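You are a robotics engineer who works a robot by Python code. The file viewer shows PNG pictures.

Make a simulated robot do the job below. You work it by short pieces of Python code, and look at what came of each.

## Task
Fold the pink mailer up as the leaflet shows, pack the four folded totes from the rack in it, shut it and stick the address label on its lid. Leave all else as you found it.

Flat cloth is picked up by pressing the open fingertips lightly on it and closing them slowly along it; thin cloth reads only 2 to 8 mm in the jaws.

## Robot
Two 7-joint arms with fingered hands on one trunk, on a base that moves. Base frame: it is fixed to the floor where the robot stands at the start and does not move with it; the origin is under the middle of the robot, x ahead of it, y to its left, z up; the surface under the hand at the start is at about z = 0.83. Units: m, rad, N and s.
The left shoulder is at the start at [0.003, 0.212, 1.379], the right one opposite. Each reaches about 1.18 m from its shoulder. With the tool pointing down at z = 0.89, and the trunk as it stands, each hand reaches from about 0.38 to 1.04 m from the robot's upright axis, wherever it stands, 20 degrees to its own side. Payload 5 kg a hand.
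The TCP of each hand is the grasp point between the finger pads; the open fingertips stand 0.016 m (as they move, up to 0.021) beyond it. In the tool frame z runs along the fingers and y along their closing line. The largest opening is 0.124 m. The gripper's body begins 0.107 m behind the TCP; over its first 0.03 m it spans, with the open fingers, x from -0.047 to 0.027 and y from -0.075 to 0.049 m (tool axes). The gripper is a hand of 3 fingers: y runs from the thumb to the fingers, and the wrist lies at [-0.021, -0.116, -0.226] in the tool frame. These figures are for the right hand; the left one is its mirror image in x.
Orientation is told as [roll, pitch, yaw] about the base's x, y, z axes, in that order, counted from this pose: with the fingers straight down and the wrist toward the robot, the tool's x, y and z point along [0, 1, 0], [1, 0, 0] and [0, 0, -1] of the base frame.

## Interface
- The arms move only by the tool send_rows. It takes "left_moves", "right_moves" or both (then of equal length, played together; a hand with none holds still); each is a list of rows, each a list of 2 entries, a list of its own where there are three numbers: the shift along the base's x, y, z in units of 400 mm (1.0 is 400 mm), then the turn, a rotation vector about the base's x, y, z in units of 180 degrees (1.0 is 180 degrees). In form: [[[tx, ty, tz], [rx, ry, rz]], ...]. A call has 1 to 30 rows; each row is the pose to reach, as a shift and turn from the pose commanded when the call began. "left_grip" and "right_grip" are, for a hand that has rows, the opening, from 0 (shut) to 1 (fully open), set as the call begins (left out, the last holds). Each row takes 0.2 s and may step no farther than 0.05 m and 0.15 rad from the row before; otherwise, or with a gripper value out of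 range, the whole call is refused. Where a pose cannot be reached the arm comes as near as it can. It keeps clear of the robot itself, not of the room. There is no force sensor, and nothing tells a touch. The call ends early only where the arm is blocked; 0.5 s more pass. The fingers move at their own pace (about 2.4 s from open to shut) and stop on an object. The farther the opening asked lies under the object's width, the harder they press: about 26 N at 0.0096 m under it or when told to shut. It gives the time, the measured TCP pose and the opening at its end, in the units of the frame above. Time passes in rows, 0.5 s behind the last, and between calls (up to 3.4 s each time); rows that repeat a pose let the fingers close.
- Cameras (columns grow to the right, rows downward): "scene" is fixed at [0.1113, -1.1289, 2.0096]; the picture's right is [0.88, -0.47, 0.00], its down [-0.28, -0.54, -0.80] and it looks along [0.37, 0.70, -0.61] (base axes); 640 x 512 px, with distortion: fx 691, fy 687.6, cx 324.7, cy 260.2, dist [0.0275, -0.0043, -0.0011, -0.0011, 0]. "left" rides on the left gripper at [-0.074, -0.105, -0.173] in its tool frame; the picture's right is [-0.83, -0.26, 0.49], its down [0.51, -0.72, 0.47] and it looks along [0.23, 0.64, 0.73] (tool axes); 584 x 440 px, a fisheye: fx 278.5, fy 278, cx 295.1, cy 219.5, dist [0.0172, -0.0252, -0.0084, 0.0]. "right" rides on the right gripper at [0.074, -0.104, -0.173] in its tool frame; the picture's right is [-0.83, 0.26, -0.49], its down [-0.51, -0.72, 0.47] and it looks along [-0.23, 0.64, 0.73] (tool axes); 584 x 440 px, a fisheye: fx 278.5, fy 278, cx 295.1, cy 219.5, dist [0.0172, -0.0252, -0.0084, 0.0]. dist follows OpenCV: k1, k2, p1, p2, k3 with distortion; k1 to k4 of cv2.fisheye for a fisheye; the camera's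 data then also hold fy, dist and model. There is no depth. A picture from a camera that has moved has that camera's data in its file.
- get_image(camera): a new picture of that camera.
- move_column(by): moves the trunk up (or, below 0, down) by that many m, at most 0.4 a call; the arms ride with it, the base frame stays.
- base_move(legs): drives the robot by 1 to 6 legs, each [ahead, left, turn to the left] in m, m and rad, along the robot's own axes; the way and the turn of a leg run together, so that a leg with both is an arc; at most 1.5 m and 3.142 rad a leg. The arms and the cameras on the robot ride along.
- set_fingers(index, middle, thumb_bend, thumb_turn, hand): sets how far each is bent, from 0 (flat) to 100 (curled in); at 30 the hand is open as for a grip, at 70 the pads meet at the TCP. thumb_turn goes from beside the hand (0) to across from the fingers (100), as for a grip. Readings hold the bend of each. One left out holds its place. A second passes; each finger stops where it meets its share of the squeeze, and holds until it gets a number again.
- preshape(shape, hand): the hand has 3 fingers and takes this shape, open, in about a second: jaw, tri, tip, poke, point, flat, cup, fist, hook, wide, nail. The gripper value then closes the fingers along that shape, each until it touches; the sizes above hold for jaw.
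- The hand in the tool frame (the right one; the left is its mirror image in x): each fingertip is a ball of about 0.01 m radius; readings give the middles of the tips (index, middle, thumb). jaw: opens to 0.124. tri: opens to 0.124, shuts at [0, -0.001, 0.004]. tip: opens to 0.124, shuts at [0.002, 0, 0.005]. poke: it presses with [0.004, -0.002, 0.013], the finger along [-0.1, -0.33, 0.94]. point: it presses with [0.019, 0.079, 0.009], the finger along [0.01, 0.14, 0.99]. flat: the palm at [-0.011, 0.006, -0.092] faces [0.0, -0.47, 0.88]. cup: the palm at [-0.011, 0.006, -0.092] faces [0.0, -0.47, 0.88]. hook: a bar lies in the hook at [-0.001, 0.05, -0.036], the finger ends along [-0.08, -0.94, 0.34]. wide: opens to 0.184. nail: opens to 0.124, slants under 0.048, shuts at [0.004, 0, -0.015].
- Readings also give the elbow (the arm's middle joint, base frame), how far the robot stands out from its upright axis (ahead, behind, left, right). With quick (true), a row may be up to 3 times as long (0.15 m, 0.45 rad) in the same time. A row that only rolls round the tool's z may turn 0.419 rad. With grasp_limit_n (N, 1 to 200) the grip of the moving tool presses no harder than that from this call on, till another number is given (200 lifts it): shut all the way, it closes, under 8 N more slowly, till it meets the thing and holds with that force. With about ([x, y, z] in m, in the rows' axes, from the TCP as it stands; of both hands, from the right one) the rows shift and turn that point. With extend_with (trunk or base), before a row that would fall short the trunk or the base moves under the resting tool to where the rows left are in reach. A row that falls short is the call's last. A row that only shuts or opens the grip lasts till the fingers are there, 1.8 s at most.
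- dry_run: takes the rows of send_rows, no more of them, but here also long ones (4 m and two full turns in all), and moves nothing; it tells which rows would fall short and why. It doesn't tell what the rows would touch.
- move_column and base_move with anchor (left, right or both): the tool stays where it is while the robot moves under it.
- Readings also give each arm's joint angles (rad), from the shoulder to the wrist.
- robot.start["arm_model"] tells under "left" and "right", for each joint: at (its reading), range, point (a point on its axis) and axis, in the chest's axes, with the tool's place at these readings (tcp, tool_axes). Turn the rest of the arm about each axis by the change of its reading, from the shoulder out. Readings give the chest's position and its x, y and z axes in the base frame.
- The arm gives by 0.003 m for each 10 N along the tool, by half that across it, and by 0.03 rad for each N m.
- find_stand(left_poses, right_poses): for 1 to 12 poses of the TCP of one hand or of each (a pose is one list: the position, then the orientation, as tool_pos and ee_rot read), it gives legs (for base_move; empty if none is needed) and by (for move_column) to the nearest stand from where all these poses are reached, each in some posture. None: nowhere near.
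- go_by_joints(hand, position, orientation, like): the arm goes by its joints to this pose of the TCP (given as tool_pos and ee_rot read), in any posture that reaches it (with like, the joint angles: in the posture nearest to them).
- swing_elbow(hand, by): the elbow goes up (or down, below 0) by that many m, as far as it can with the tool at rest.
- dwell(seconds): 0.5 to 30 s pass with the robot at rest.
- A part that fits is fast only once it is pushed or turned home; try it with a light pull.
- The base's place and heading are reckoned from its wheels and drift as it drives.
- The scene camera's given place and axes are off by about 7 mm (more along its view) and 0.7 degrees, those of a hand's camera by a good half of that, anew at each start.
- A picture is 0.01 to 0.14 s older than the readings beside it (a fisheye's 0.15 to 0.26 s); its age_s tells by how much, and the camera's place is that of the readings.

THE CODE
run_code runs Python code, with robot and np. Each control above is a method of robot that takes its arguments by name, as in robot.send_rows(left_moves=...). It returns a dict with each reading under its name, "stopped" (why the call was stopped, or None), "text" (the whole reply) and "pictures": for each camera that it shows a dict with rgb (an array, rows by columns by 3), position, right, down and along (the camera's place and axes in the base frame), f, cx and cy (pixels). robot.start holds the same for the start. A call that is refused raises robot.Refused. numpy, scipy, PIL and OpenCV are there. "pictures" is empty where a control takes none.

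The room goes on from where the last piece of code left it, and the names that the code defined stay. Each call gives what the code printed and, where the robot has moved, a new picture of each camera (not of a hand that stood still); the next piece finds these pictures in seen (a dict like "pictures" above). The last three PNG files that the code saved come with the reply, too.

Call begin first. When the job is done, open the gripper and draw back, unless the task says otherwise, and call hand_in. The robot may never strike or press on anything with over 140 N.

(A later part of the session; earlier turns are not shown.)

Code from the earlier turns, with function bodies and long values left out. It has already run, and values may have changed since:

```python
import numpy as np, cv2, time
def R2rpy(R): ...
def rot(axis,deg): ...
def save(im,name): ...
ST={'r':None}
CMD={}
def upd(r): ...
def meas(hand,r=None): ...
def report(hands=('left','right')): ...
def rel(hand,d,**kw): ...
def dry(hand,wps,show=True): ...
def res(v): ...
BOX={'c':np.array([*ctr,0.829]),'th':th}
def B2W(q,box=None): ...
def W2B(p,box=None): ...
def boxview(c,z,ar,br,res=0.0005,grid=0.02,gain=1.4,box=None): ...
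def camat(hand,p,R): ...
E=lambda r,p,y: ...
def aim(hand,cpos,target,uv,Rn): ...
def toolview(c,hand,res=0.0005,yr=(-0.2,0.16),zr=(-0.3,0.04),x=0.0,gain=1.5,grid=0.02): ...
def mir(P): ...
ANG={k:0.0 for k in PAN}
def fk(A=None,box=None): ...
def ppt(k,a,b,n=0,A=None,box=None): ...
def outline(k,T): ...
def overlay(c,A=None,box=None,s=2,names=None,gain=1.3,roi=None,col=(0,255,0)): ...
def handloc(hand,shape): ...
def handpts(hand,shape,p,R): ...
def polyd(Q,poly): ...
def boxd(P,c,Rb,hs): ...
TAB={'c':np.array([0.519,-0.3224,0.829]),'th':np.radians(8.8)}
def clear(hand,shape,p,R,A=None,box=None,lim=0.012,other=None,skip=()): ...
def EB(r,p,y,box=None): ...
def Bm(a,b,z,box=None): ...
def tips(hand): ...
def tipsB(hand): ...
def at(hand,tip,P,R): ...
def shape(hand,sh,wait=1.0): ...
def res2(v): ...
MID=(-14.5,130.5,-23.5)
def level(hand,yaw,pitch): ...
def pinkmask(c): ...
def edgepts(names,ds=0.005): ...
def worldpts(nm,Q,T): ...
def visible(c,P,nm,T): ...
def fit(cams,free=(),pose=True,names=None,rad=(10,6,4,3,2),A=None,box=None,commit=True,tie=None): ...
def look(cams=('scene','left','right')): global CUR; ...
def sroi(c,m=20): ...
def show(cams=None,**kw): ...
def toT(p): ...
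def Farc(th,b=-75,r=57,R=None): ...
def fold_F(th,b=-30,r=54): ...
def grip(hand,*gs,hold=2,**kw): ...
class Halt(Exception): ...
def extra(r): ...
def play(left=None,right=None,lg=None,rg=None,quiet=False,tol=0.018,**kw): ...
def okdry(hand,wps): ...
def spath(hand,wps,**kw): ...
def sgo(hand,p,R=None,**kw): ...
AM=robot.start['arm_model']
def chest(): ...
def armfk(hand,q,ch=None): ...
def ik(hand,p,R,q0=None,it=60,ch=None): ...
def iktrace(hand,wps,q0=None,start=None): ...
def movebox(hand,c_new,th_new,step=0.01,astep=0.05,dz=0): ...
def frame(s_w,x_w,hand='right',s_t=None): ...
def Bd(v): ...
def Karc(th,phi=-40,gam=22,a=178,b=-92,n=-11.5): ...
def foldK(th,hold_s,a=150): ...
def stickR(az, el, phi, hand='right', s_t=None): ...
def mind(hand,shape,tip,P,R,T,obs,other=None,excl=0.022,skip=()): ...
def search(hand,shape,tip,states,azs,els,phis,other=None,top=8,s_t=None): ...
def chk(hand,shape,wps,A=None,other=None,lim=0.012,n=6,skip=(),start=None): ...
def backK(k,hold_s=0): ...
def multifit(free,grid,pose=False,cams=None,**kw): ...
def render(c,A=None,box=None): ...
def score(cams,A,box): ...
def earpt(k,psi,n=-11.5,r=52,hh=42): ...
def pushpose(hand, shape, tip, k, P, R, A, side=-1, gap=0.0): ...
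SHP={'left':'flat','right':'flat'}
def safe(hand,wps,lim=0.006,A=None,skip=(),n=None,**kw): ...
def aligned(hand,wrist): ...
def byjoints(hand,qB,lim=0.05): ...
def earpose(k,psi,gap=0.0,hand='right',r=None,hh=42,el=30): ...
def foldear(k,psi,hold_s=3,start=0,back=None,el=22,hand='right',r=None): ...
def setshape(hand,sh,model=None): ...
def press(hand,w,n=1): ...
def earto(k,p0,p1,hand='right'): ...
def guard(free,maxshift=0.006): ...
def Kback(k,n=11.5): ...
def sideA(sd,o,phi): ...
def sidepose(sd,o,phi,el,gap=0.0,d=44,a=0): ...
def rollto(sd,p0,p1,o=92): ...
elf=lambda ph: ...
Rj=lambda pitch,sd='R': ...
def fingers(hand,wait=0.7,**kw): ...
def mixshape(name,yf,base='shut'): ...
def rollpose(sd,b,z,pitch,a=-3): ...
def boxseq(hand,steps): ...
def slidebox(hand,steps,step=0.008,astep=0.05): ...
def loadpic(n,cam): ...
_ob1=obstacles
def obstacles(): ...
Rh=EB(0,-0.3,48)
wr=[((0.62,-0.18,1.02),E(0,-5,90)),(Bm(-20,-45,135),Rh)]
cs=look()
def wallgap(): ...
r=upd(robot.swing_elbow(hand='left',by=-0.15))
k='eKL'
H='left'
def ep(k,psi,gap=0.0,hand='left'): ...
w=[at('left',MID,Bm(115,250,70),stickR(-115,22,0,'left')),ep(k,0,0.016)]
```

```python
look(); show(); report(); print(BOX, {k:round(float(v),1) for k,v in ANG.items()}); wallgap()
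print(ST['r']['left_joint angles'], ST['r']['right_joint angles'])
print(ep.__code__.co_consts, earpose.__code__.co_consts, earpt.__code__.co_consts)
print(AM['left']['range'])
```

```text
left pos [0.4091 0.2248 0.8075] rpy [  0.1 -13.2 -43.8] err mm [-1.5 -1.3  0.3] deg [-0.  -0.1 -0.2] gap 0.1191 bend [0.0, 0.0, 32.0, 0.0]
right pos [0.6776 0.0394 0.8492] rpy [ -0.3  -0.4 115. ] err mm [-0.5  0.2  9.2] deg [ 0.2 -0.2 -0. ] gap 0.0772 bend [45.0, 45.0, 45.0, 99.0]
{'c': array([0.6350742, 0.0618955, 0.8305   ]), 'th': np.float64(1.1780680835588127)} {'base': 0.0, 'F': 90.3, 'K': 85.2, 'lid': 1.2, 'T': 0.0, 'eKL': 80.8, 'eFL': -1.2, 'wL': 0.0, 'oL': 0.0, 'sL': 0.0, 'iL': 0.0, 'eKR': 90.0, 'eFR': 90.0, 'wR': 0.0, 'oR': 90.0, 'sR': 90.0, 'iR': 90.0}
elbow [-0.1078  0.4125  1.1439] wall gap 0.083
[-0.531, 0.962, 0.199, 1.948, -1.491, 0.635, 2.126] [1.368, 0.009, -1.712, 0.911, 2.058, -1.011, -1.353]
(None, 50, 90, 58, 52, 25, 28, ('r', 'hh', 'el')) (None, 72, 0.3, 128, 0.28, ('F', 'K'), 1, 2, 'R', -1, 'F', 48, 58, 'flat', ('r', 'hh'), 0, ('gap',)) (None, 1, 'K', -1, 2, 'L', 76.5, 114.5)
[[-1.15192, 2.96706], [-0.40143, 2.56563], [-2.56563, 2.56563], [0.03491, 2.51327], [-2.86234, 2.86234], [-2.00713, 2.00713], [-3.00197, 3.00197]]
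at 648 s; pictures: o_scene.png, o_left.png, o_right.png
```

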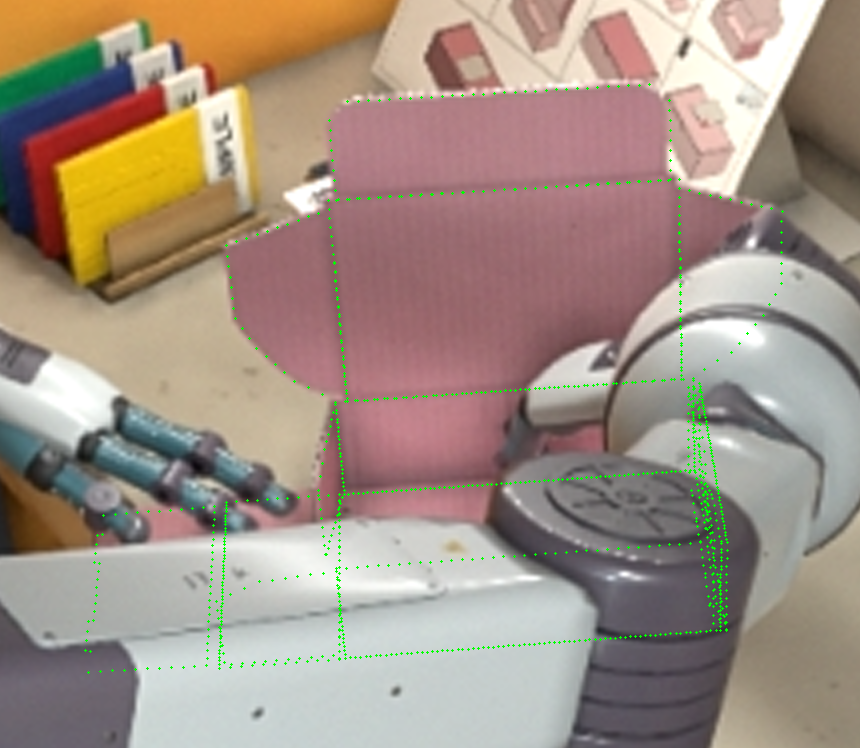

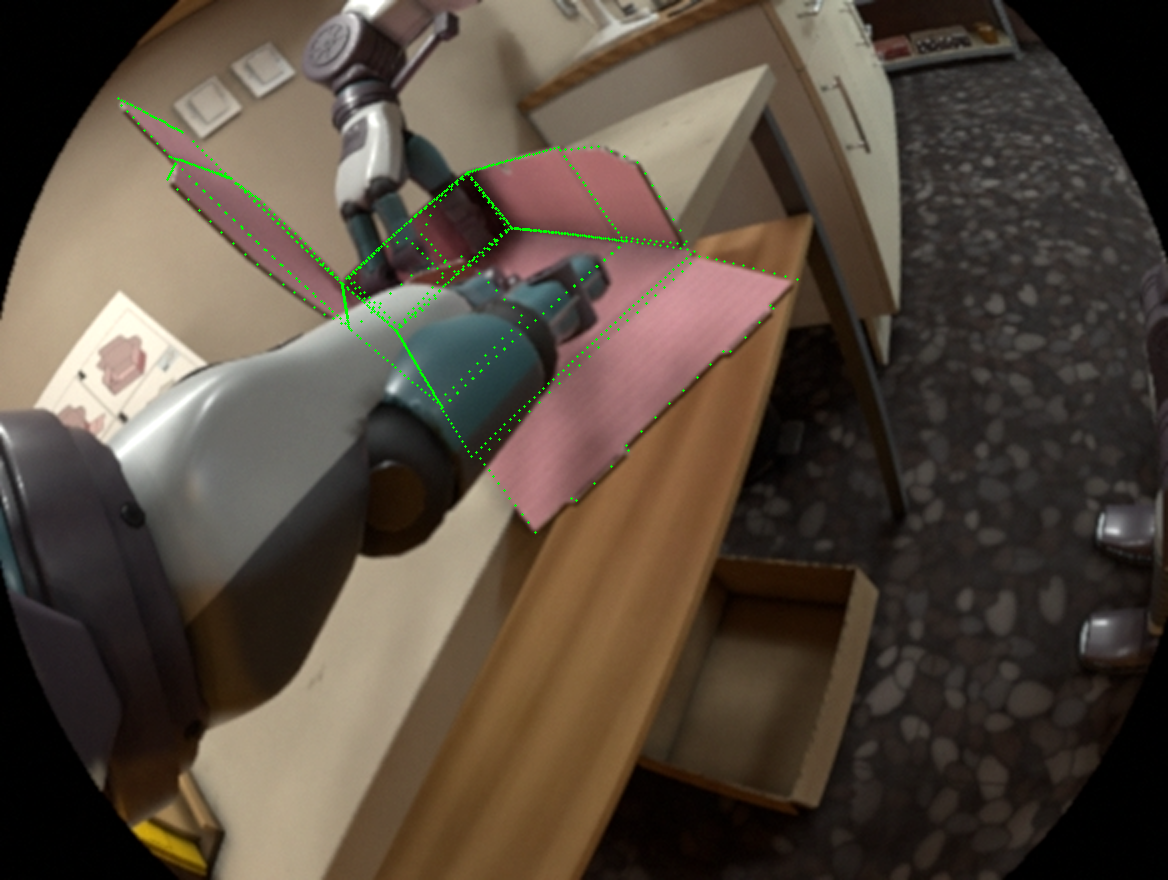

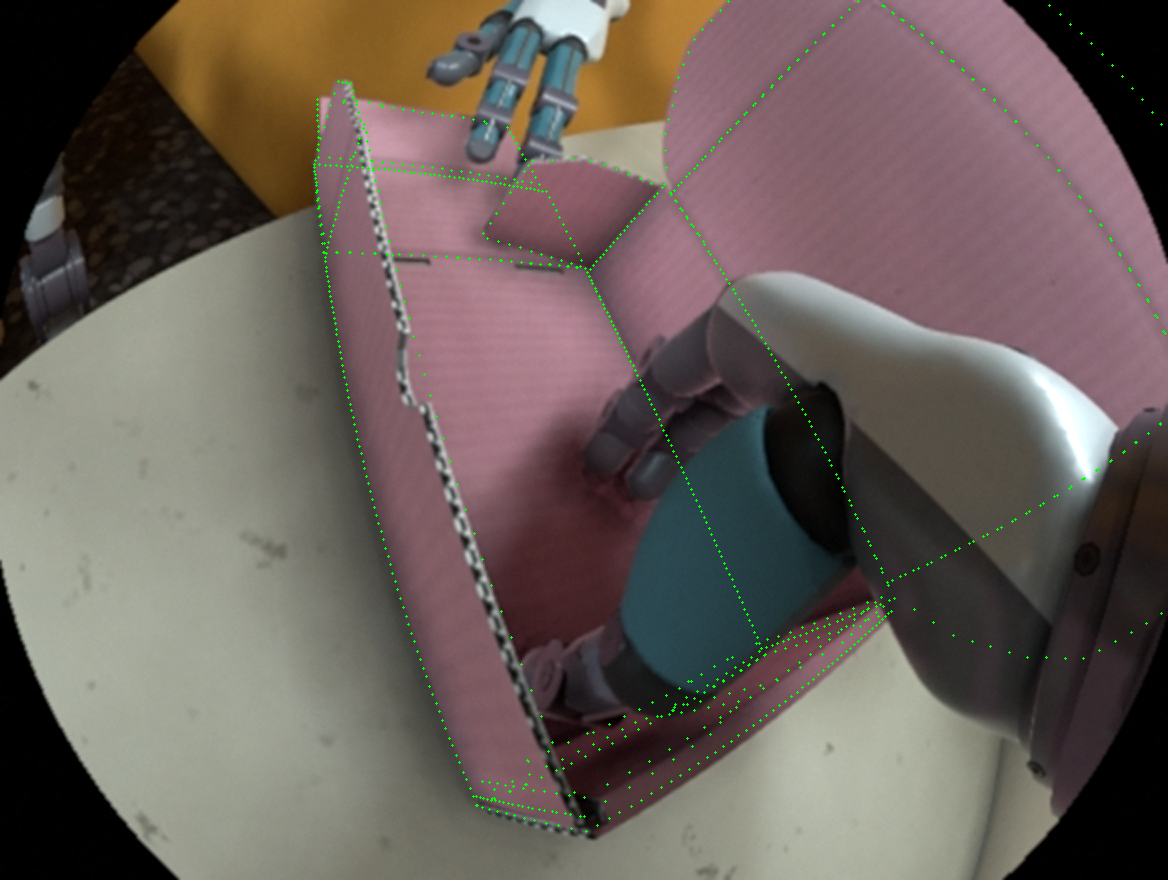

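```python
k='eFL'; H='left'
wp=[at(H,MID,Bm(10,225,45),stickR(-95,22,0,H)),at(H,MID,Bm(-100,215,42),stickR(-78,22,0,H)),ep(k,0,0.014)]
push=[ep(k,p) for p in (0,20,45,70,90,114)]
for w in wp+push: print(w[0].round(3),np.degrees(R2rpy(w[1])).round(0), (W2B(w[0]+w[1]@(np.array(MID)*[-1,1,1]/1000))*1000).round(0))
iktrace(H,wp+push)
dry(H,wp+push)
chk(H,'flat',wp,other=(SHP['right'],*meas('right')))
for p in (0,20,45,70,90,114): print(p,clear(H,'flat',*ep(k,p),A={k:p},other=(SHP['right'],*meas('right'))))
```

```text
[0.322 0.198 0.811] [  0. -19. -28.] [ 10. 225.  45.]
[0.282 0.059 0.808] [  0. -19. -11.] [-100.  215.   42.]
[0.314 0.03  0.804] [  0. -13.  -5.] [-101.  173.   26.]
[0.32  0.043 0.804] [  0. -13.  -5.] [-87. 173.  26.]
[0.328 0.074 0.804] [  0. -13. -11.] [-67. 173.  26.]
[0.348 0.109 0.804] [  0. -13. -18.] [-43. 163.  26.]
[0.376 0.13  0.804] [ -0. -13. -26.] [-28. 143.  26.]
[0.399 0.139 0.804] [  0. -13. -32.] [-24. 125.  26.]
[0.426 0.143 0.804] [  0. -13. -39.] [-25. 103.  26.]
  q [-0.83  0.72  0.35  2.15 -1.68  0.41  2.26] err 0.000 margin 0.32 elbow [-0.24  0.34  1.15] wrist [0.17 0.3  0.99]
  q [-0.79  0.11  0.21  2.37 -2.51  0.55  2.66] err 0.000 margin 0.14 elbow [-0.33  0.08  1.06] wrist [0.11 0.11 0.98]
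  q [-0.62 -0.19  0.23  2.4  -2.74  0.83  2.63] err 0.000 margin 0.11 elbow [-0.27 -0.06  1.01] wrist [0.15 0.06 1.  ]
  q [-0.61 -0.16  0.25  2.39 -2.71  0.84  2.64] err 0.000 margin 0.12 elbow [-0.27 -0.05  1.  ] wrist [0.16 0.08 1.  ]
  q [-0.58 -0.02  0.31  2.36 -2.55  0.88  2.6 ] err 0.000 margin 0.16 elbow [-0.26  0.02  0.99] wrist [0.17 0.13 1.  ]
  q [-0.54  0.15  0.34  2.29 -2.37  0.91  2.54] err 0.000 margin 0.22 elbow [-0.24  0.1   0.98] wrist [0.2  0.18 1.  ]
  q [-0.47  0.3   0.34  2.21 -2.21  0.94  2.48] err 0.000 margin 0.30 elbow [-0.2   0.17  0.98] wrist [0.24 0.22 1.  ]
  q [-0.42  0.39  0.32  2.14 -2.11  0.96  2.41] err 0.000 margin 0.37 elbow [-0.17  0.21  0.98] wrist [0.27 0.24 1.  ]
  q [-0.34  0.48  0.28  2.06 -1.99  1.    2.32] err 0.000 margin 0.45 elbow [-0.13  0.25  0.99] wrist [0.31 0.26 1.  ]
every row is in reach
left fingertips at the last pose, as now bent (base frame): [[0.5, 0.062, 0.86], [0.531, 0.078, 0.857], [0.436, 0.068, 0.876]]
chk left {}
0 {'eFL': (0.0, 'middle')}
20 {'eFL': (0.0, 'middle')}
45 {'eFL': (0.0, 'middle')}
70 {'eFL': (0.0, 'middle')}
90 {'eFL': (-0.0, 'middle')}
114 {'eFL': (-0.0, 'middle')}
at 648 s; pictures: scene
```

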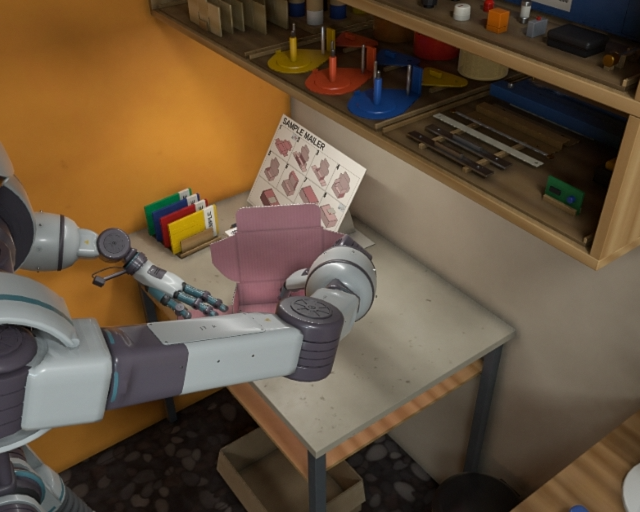

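```python
for w in wp:
    safe(H,[w]); wallgap(); print(ST['r']['left_joint angles'])
guard([k,'F','K','eKL'])
```

```text
left pos [0.3202 0.1954 0.8115] rpy [  0.1 -19.1 -27.8] err mm [-1.5 -2.4  0.8] deg [ 0.1 -0.1 -0.2] gap 0.1191 bend [0.0, 0.0, 32.0, 0.0]
elbow [-0.2362  0.3495  1.1508] wall gap 0.127
[-0.838, 0.735, 0.337, 2.147, -1.677, 0.384, 2.267]
left pos [0.282  0.0566 0.8054] rpy [ -0.1 -19.  -10.3] err mm [ 0.2 -2.  -2.3] deg [-0.1  0.1  0.2] gap 0.1191 bend [0.0, 0.0, 32.0, 0.0]
elbow [-0.3253  0.0657  1.0566] wall gap 0.394
[-0.782, 0.086, 0.213, 2.367, -2.505, 0.56, 2.634]
left pos [0.3145 0.0283 0.8034] rpy [  0.2 -13.3  -4.6] err mm [ 0.1 -1.3 -0.7] deg [ 0.1 -0.2 -0.1] gap 0.1191 bend [0.0, 0.0, 32.0, 0.0]
elbow [-0.285  -0.0126  1.0127] wall gap 0.478
[-0.648, -0.079, 0.168, 2.398, -2.813, 0.775, 2.787]
fit: c [0.6355 0.0609 0.8305] th 67.89 {'eFL': 1.9, 'F': 89.8, 'K': 84.5, 'eKL': 81.1} n 1833 med px 0.50 shift [ 0.4 -1.   0.4]
at 653 s; pictures: scene, left
```

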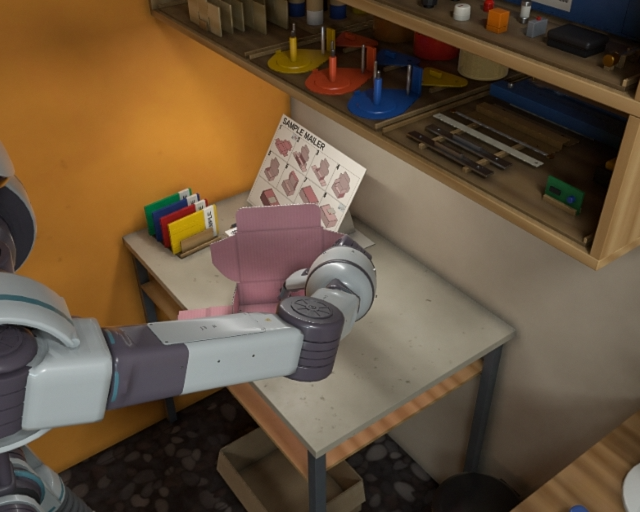

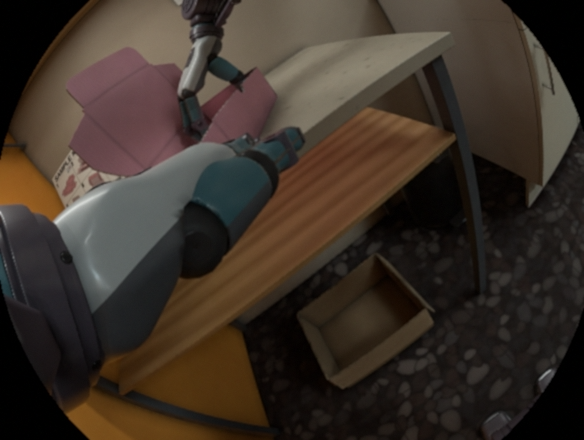

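```python
earto(k,0,45,H); ANG[k]=45; guard([k,'F']); wallgap(); save(overlay(CUR['right'],roi=(100,0,410,200),s=4),'o_right')
```

```text
fit: c [0.6353 0.0622 0.8305] th 67.63 {'eFL': 46.2, 'F': 88.1} n 1845 med px 0.49 shift [-0.2  1.3 -0.3]
elbow [-0.2439  0.1428  1.0002] wall gap 0.330
at 656 s; pictures: scene, left, o_right.png
```

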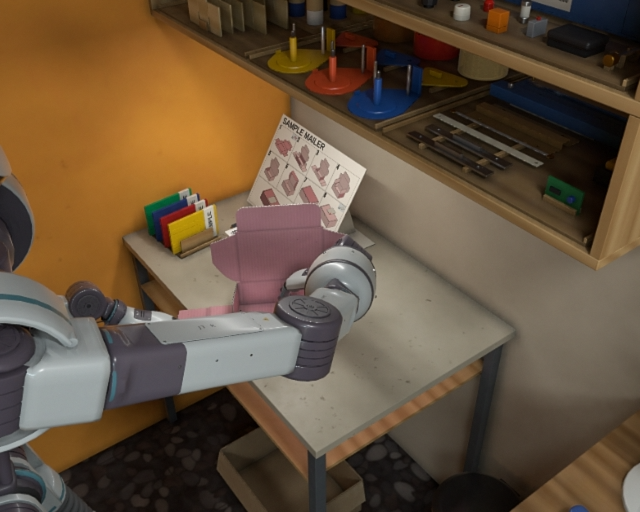

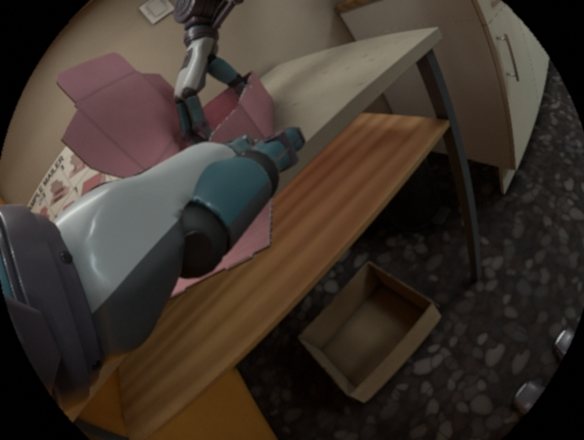

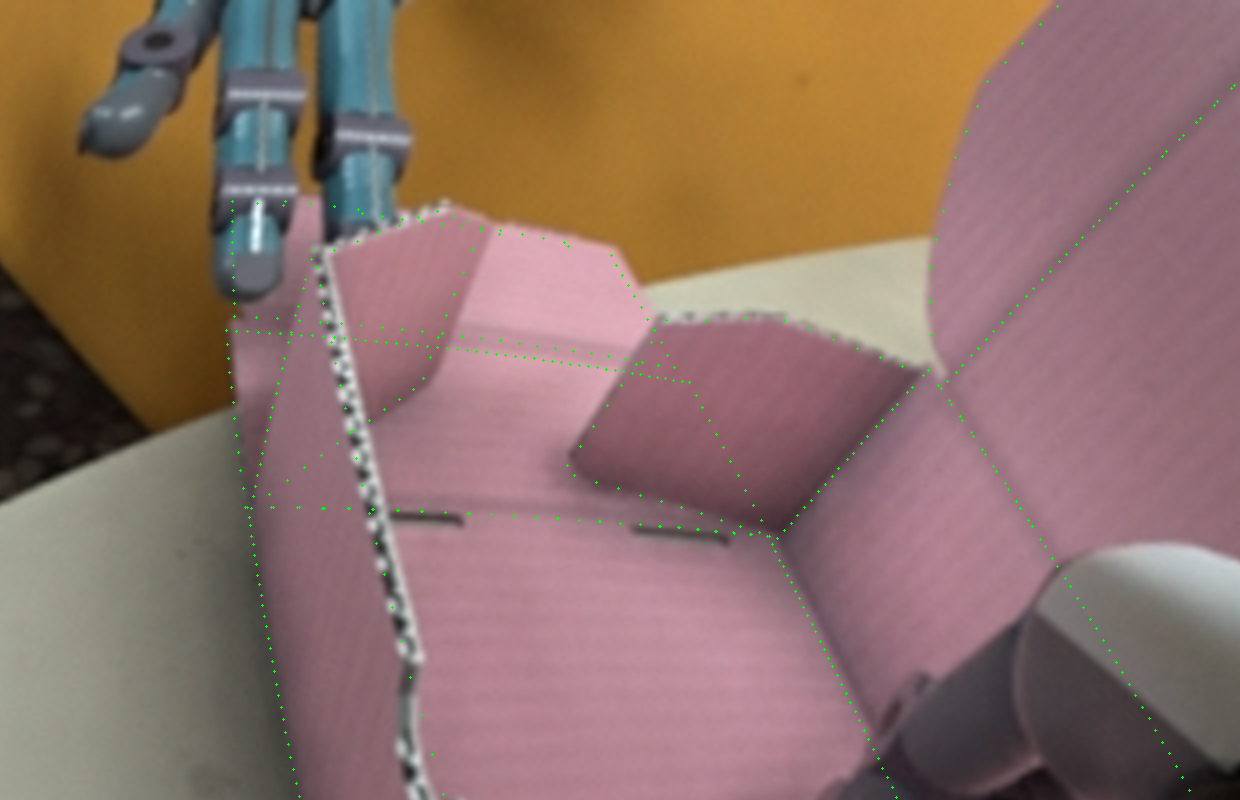

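```python
earto(k,45,85,H); ANG[k]=85; guard([k,'F']); wallgap()
earto(k,85,114,H); ANG[k]=112; guard([k,'F']); wallgap(); save(overlay(CUR['right'],roi=(100,0,410,200),s=4),'o_a')
upd(robot.dwell(seconds=2))
earto(k,112,60,H); ANG[k]=84; guard([k,'F','eKL','K']); wallgap(); save(overlay(CUR['right'],roi=(100,0,410,200),s=4),'o_right')
```

```text
fit: c [0.643  0.065  0.8305] th 66.26 {'eFL': 84.0, 'F': 87.4} n 1770 med px 0.49 shift [ 7.7  2.7 -1.4]
box moved
Traceback (most recent call last):
  File "code98", line 1, in <module>
    earto(k,45,85,H); ANG[k]=85; guard([k,'F']); wallgap()
                                 ~~~~~^^^^^^^^^
  File "code61", line 4, in guard
    if np.linalg.norm(BOX['c']-c0)>maxshift or abs(BOX['th']-t0)>0.035: print('box moved'); show(); raise Halt()
                                                                                                    ^^^^^^^^^^^^
Halt
at 658 s; pictures: scene, left, o_scene.png, o_left.png, o_right.png
```

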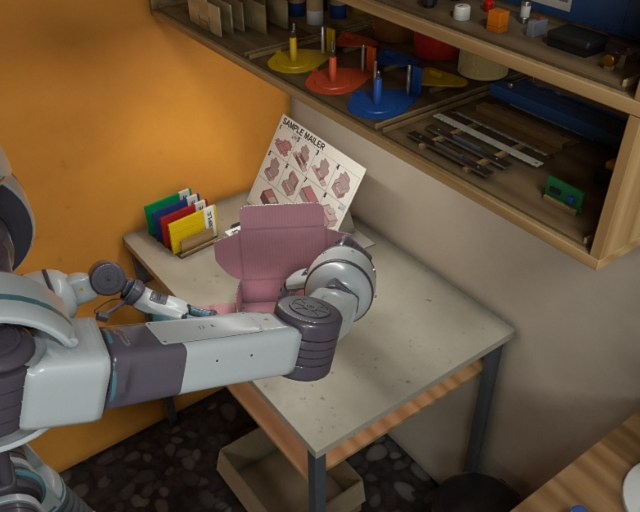

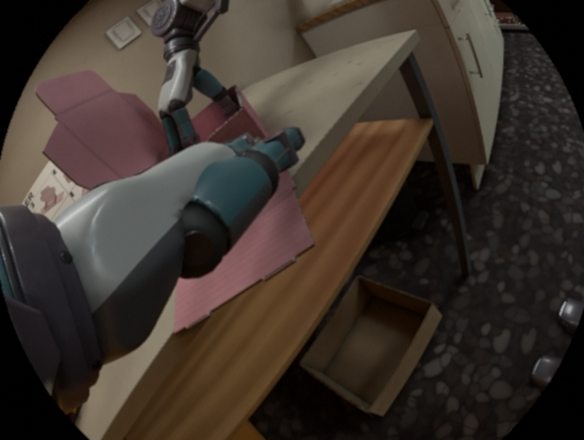

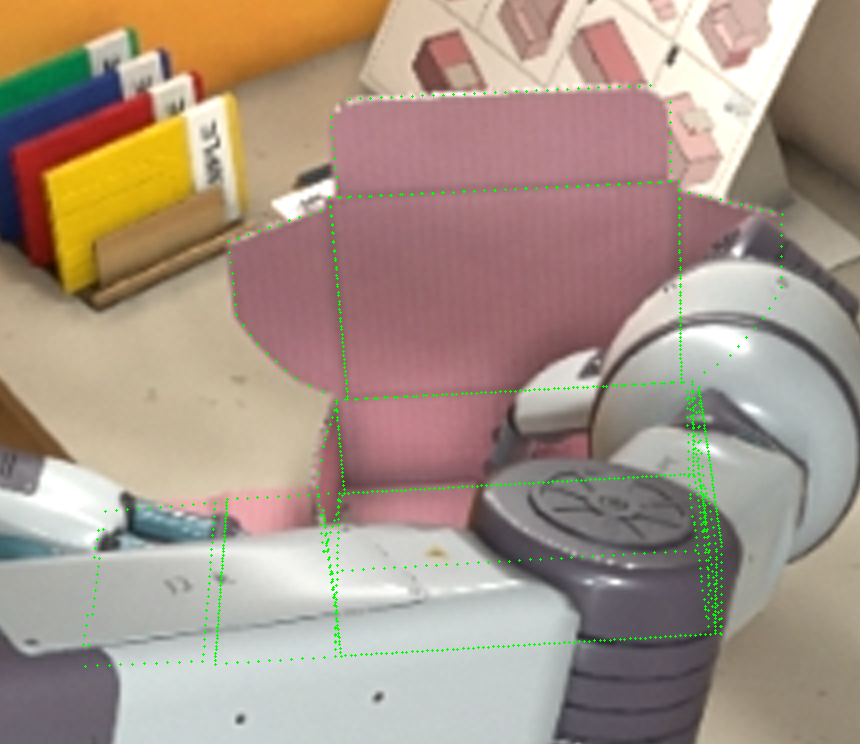

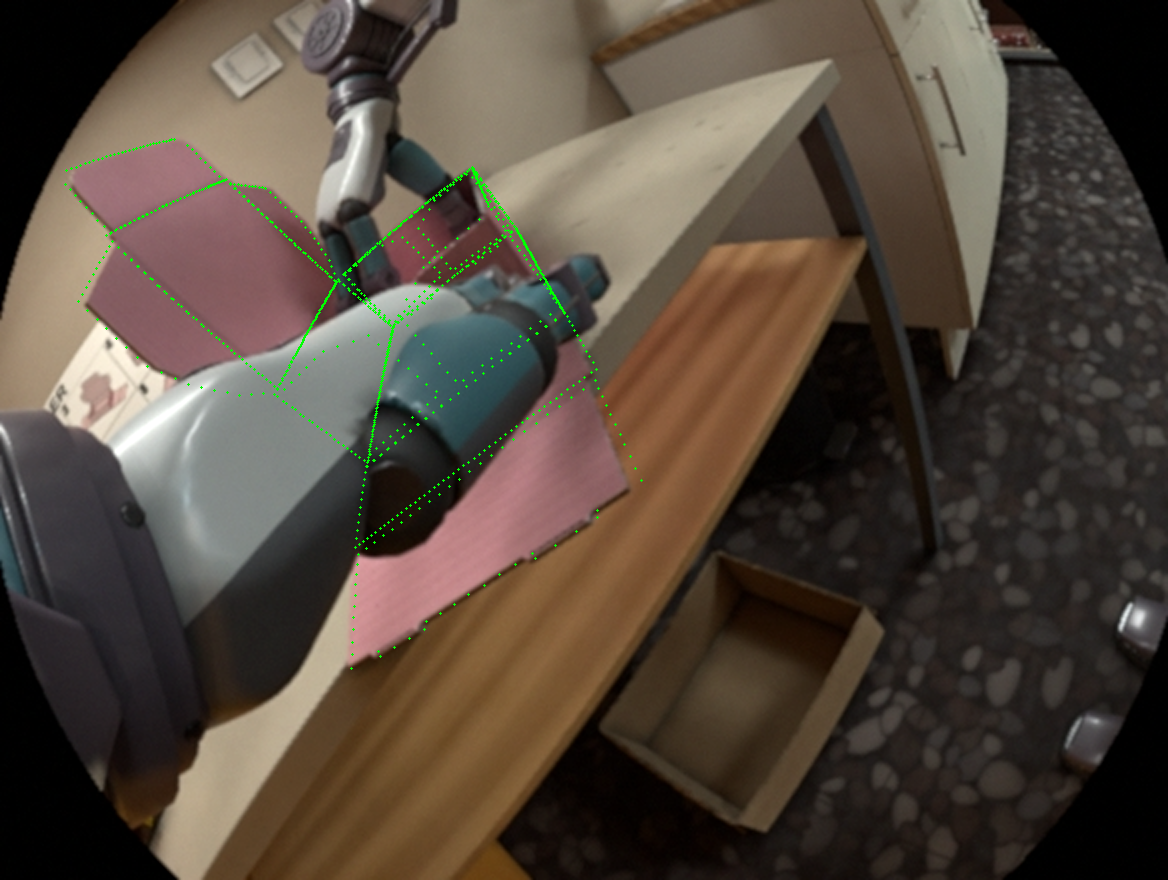

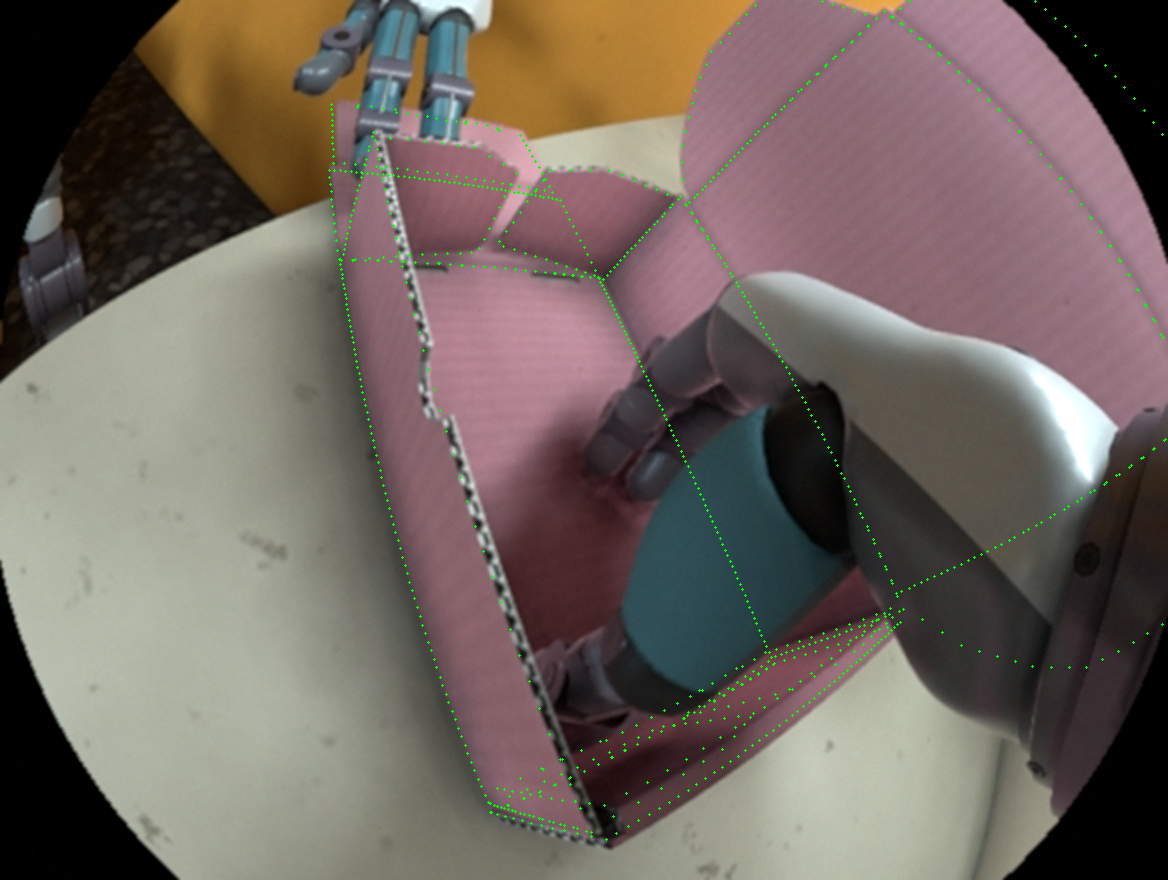

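```python
report(); print(tipsB('right'), tipsB('left'))
print(clear('right','j6',*meas('right')))
earto(k,85,100,H); ANG[k]=99; guard([k,'F']); wallgap(); report()
save(overlay(CUR['right'],roi=(100,0,410,200),s=4),'o_a')
```

```text
left pos [0.3933 0.1353 0.8068] rpy [  0.2 -12.9 -30. ] err mm [ 0.5 -0.5  1.1] deg [ 0.2  0.  -0.1] gap 0.1191 bend [0.0, 0.0, 32.0, 0.0]
right pos [0.6781 0.0393 0.8489] rpy [ -0.3  -0.3 114.7] err mm [-0.   0.1  8.9] deg [ 0.1 -0.3 -0.3] gap 0.0766 bend [45.0, 45.0, 45.0, 100.0]
[[ 16.8  -1.4  13.5]
 [ 35.1 -17.1  13.5]
 [-42.6 -80.1  14.3]] [[-64.4 151.3  32. ]
 [-34.7 132.6  30.5]
 [-94.1 208.6  47.9]]
{'base': (1.9, 'middle'), 'table': (3.7, 'middle')}
fit: c [0.6428 0.0645 0.8305] th 66.23 {'eFL': 99.5, 'F': 87.7} n 1649 med px 0.50 shift [-0.2 -0.4 -0. ]
elbow [-0.144   0.252   0.9961] wall gap 0.236
left pos [0.4194 0.1471 0.8056] rpy [  0.2 -13.1 -35.8] err mm [-0.3 -1.3 -0.8] deg [ 0.1 -0.2 -0. ] gap 0.1191 bend [0.0, 0.0, 32.0, 0.0]
right pos [0.6784 0.0392 0.8488] rpy [ -0.3  -0.3 114.8] err mm [ 0.3 -0.   8.8] deg [ 0.1 -0.3 -0.3] gap 0.0772 bend [46.0, 45.0, 45.0, 99.0]
at 660 s; pictures: scene, left, o_a.png
```

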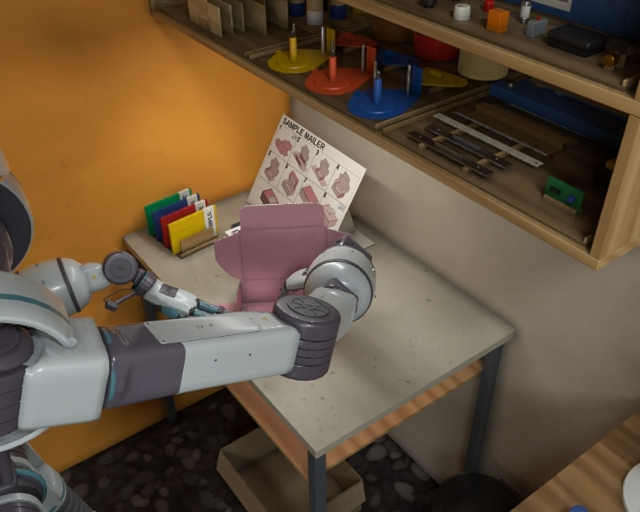

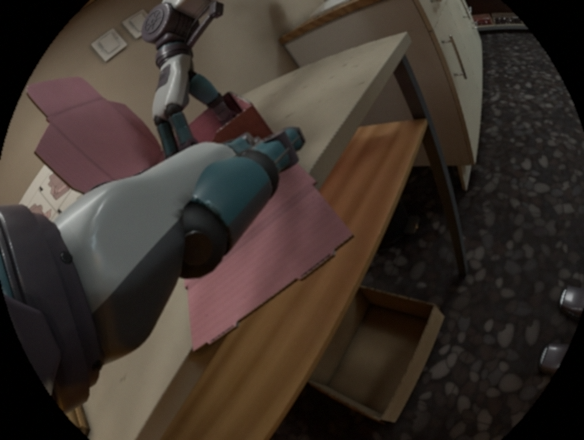

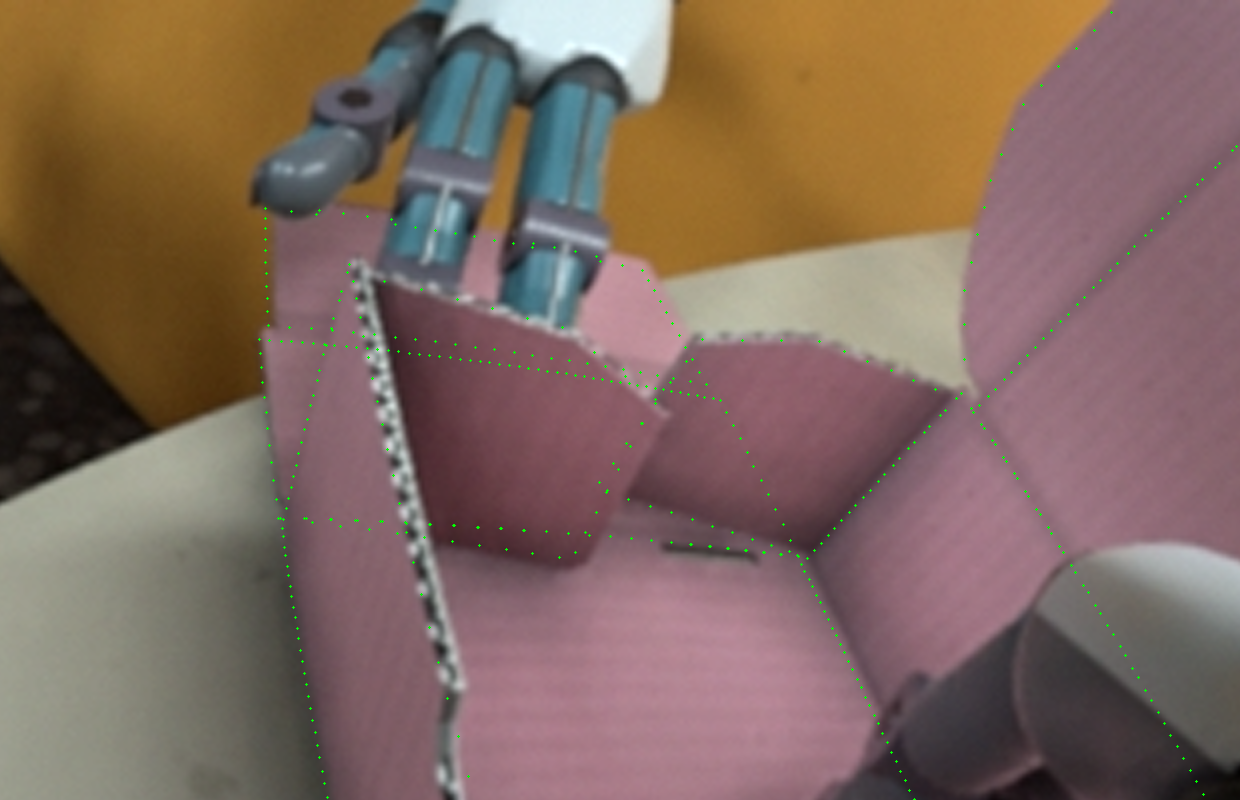

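```python
earto(k,100,114,H); ANG[k]=112; guard([k,'F']); wallgap()
upd(robot.dwell(seconds=1.5))
earto(k,112,88,H); 
# back straight out
safe(H,[at(H,MID,Bm(-25,165,35),stickR(-98,25,0,H))],A={k:75},lim=-0.02)
ANG[k]=84; guard([k,'F','eKL','K']); wallgap(); save(overlay(CUR['right'],roi=(100,0,410,200),s=4),'o_right')
```

```text
fit: c [0.6431 0.0644 0.8305] th 66.40 {'eFL': 117.9, 'F': 87.4} n 1602 med px 0.50 shift [ 0.3 -0.1  0.2]
elbow [-0.1169  0.2681  0.9978] wall gap 0.225
left pos [0.3728 0.1569 0.8055] rpy [  0.4 -16.  -31.9] err mm [-0.3 -0.7 -1.3] deg [ 0.3 -0.2 -0.1] gap 0.1191 bend [0.0, 0.0, 32.0, 0.0]
fit: c [0.6433 0.0645 0.8305] th 66.17 {'eFL': 87.5, 'F': 87.3, 'eKL': 79.1, 'K': 85.1} n 1660 med px 0.48 shift [ 0.1  0.  -0.2]
elbow [-0.2029  0.2295  1.0132] wall gap 0.250
at 666 s; pictures: scene, left, o_right.png
```

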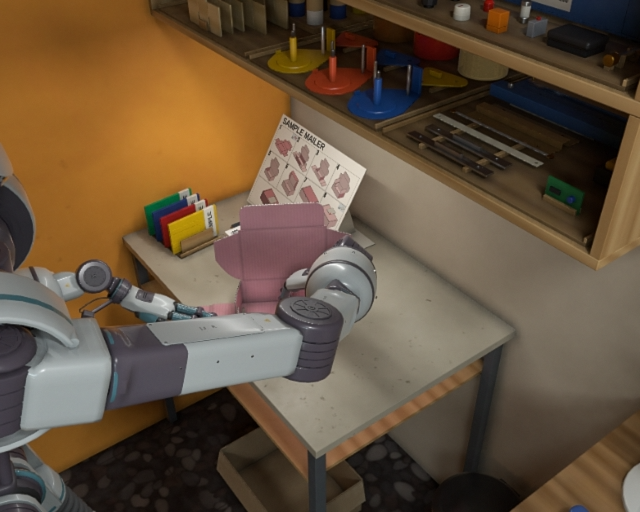

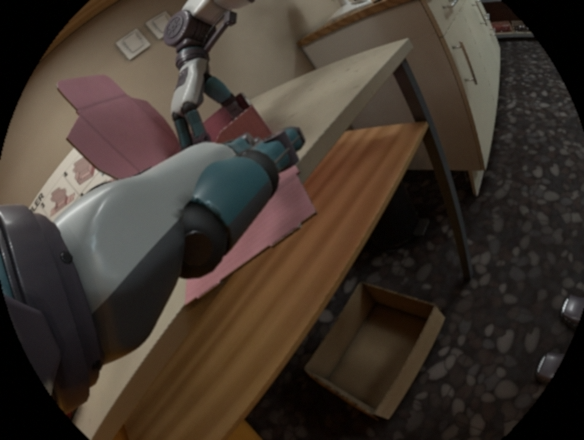

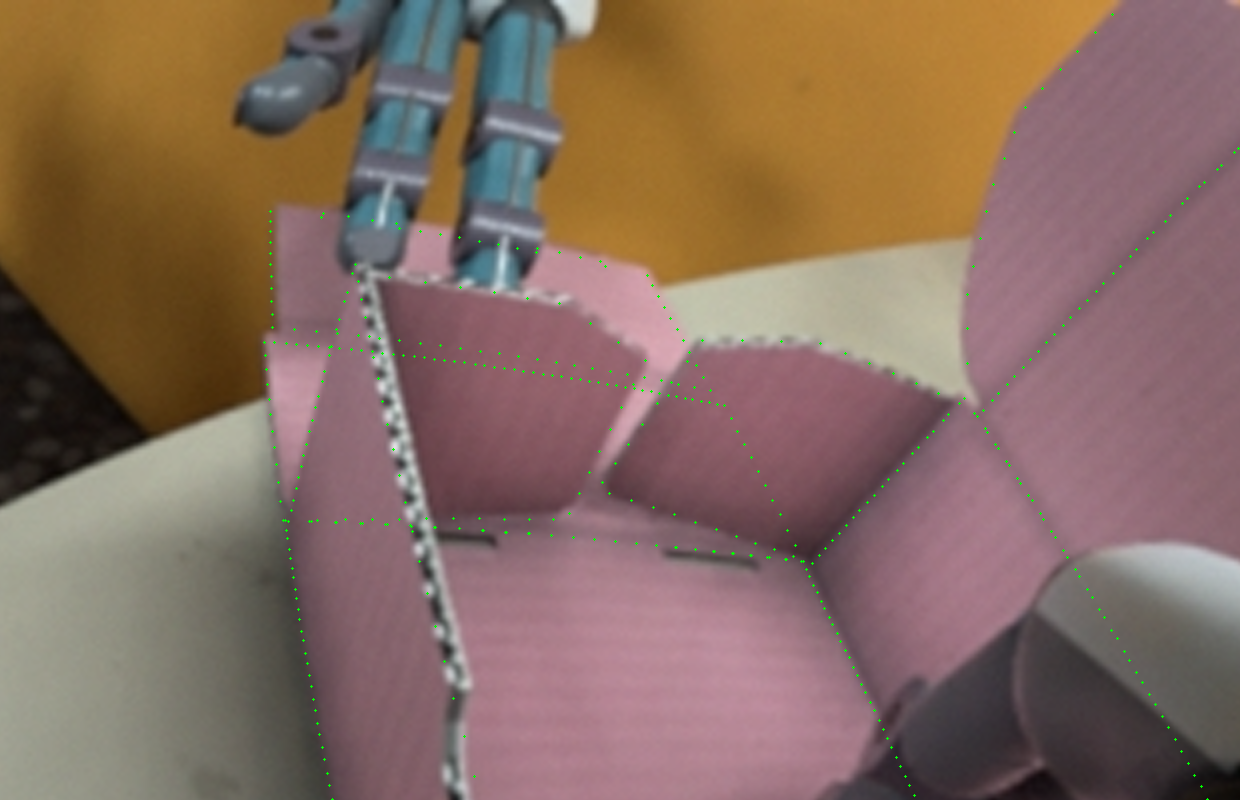

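```python
def ep2(k,psi,gap=0.0,az=-88):
    P=earpt(k,psi,r=54,hh=25)
    return pushpose(H,'flat',MID,k,P,stickR(az,28,0,H),{k:psi},gap=gap)
k='eKL'
w0=ep2(k,79,0.012)
seq=[ep2(k,p) for p in (79,90,100,108,116)]
for p,w in zip((79,90,100,108,116),seq): print(p,clear(H,'flat',*w,A={k:p},other=(SHP['right'],*meas('right'))), (W2B(w[0]+w[1]@(np.array(MID)*[-1,1,1]/1000))*1000).round(0))
iktrace(H,[w0]+seq); okdry(H,[w0]+seq)
```

```text
79 {'eKL': (0.0, 'middle')} [ 28. 135.  30.]
90 {'eKL': (0.0, 'middle'), 'eFL': (8.1, 'index')} [ 25. 125.  30.]
100 {'eKL': (-0.0, 'middle'), 'eFL': (-1.4, 'index')} [ 24. 116.  30.]
108 {'eKL': (-0.0, 'middle'), 'eFL': (-9.1, 'index')} [ 24. 108.  30.]
116 {'eKL': (-0.0, 'middle'), 'eFL': (-10.0, 'index')} [ 26. 100.  30.]
  q [-0.45  0.39  0.37  2.14 -2.17  0.89  2.54] err 0.000 margin 0.37 elbow [-0.18  0.21  0.99] wrist [0.26 0.26 1.  ]
  q [-0.42  0.39  0.36  2.14 -2.2   0.9   2.56] err 0.000 margin 0.38 elbow [-0.17  0.21  0.99] wrist [0.27 0.26 1.  ]
  q [-0.4   0.38  0.34  2.13 -2.22  0.91  2.58] err 0.000 margin 0.38 elbow [-0.16  0.21  0.98] wrist [0.28 0.25 1.  ]
  q [-0.38  0.38  0.33  2.13 -2.24  0.92  2.59] err 0.000 margin 0.38 elbow [-0.16  0.21  0.98] wrist [0.28 0.25 1.  ]
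  q [-0.36  0.38  0.32  2.12 -2.25  0.93  2.6 ] err 0.000 margin 0.39 elbow [-0.15  0.21  0.97] wrist [0.29 0.24 1.  ]
  q [-0.34  0.38  0.31  2.12 -2.26  0.93  2.61] err 0.000 margin 0.39 elbow [-0.14  0.2   0.97] wrist [0.3  0.24 1.  ]
at 666 s; pictures: scene
```

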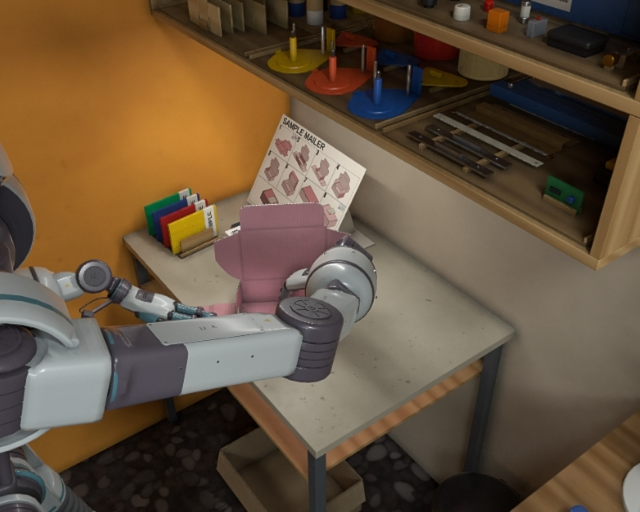

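```python
az=-103
w0=ep2(k,79,0.012,az); ps=(79,90,100,108,115); seq=[ep2(k,p,0,az) for p in ps]
for p,w in zip(ps,seq): print(p,clear(H,'flat',*w,A={k:p},other=(SHP['right'],*meas('right'))))
iktrace(H,[w0]+seq)
safe(H,[w0]); wallgap()
spath(H,seq,step=0.005); wallgap(); ANG[k]=113; guard([k,'eFL','K']); save(overlay(CUR['right'],roi=(100,0,410,200),s=4),'o_a')
upd(robot.dwell(seconds=1.5))
spath(H,seq[::-1]+[w0,at(H,MID,Bm(15,175,38),stickR(-98,25,0,H))],step=0.01); ANG[k]=85;ANG['eFL']=87; guard([k,'eFL','K','F']); save(overlay(CUR['right'],roi=(100,0,410,200),s=4),'o_right')
```

```text
79 {'eKL': (0.0, 'middle')}
90 {'eKL': (0.0, 'middle')}
100 {'eKL': (0.0, 'middle'), 'eFL': (6.4, 'index')}
108 {'eKL': (0.0, 'middle'), 'eFL': (-0.9, 'index')}
115 {'eKL': (-0.0, 'middle'), 'eFL': (-5.5, 'index')}
  q [-0.41  0.57  0.36  2.   -1.84  0.95  2.25] err 0.000 margin 0.44 elbow [-0.14  0.29  1.02] wrist [0.3  0.33 1.  ]
  q [-0.38  0.57  0.34  2.   -1.86  0.95  2.28] err 0.000 margin 0.51 elbow [-0.14  0.29  1.02] wrist [0.31 0.32 1.  ]
  q [-0.36  0.57  0.32  2.   -1.88  0.95  2.3 ] err 0.000 margin 0.51 elbow [-0.13  0.29  1.01] wrist [0.31 0.31 1.  ]
  q [-0.34  0.57  0.31  1.99 -1.9   0.95  2.31] err 0.000 margin 0.52 elbow [-0.12  0.29  1.01] wrist [0.32 0.31 1.  ]
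  q [-0.32  0.58  0.29  1.99 -1.91  0.96  2.32] err 0.000 margin 0.53 elbow [-0.11  0.29  1.01] wrist [0.33 0.31 1.  ]
  q [-0.31  0.58  0.28  1.98 -1.91  0.96  2.33] err 0.000 margin 0.53 elbow [-0.11  0.29  1.  ] wrist [0.34 0.31 1.  ]
left pos [0.415  0.2125 0.8089] rpy [  0.1 -13.2 -37.1] err mm [ 0.2 -0.3  0.9] deg [-0.  -0.2 -0.2] gap 0.1191 bend [0.0, 0.0, 32.0, 0.0]
elbow [-0.1428  0.2894  1.0199] wall gap 0.200
left pos [0.4541 0.1898 0.8094] rpy [  0.2 -13.2 -37.1] err mm [-0.5 -0.2  1. ] deg [ 0.1 -0.3 -0.2] gap 0.1191 bend [0.0, 0.0, 32.0, 0.0]
elbow [-0.1053  0.2856  1.0028] wall gap 0.209
fit: c [0.6429 0.064  0.8305] th 66.00 {'eKL': 119.6, 'eFL': 98.2, 'K': 84.9} n 1794 med px 0.50 shift [-0.4 -0.5 -0.2]
left pos [0.3806 0.2008 0.8101] rpy [  0.2 -15.8 -32. ] err mm [0.  1.2 0.3] deg [0.3 0.1 0.1] gap 0.1191 bend [0.0, 0.0, 32.0, 0.0]
fit: c [0.6427 0.0642 0.8305] th 66.10 {'eKL': 89.1, 'eFL': 87.2, 'K': 85.0, 'F': 87.4} n 1776 med px 0.49 shift [-0.2  0.3  0.1]
at 676 s; pictures: scene, left, o_a.png, o_right.png
```

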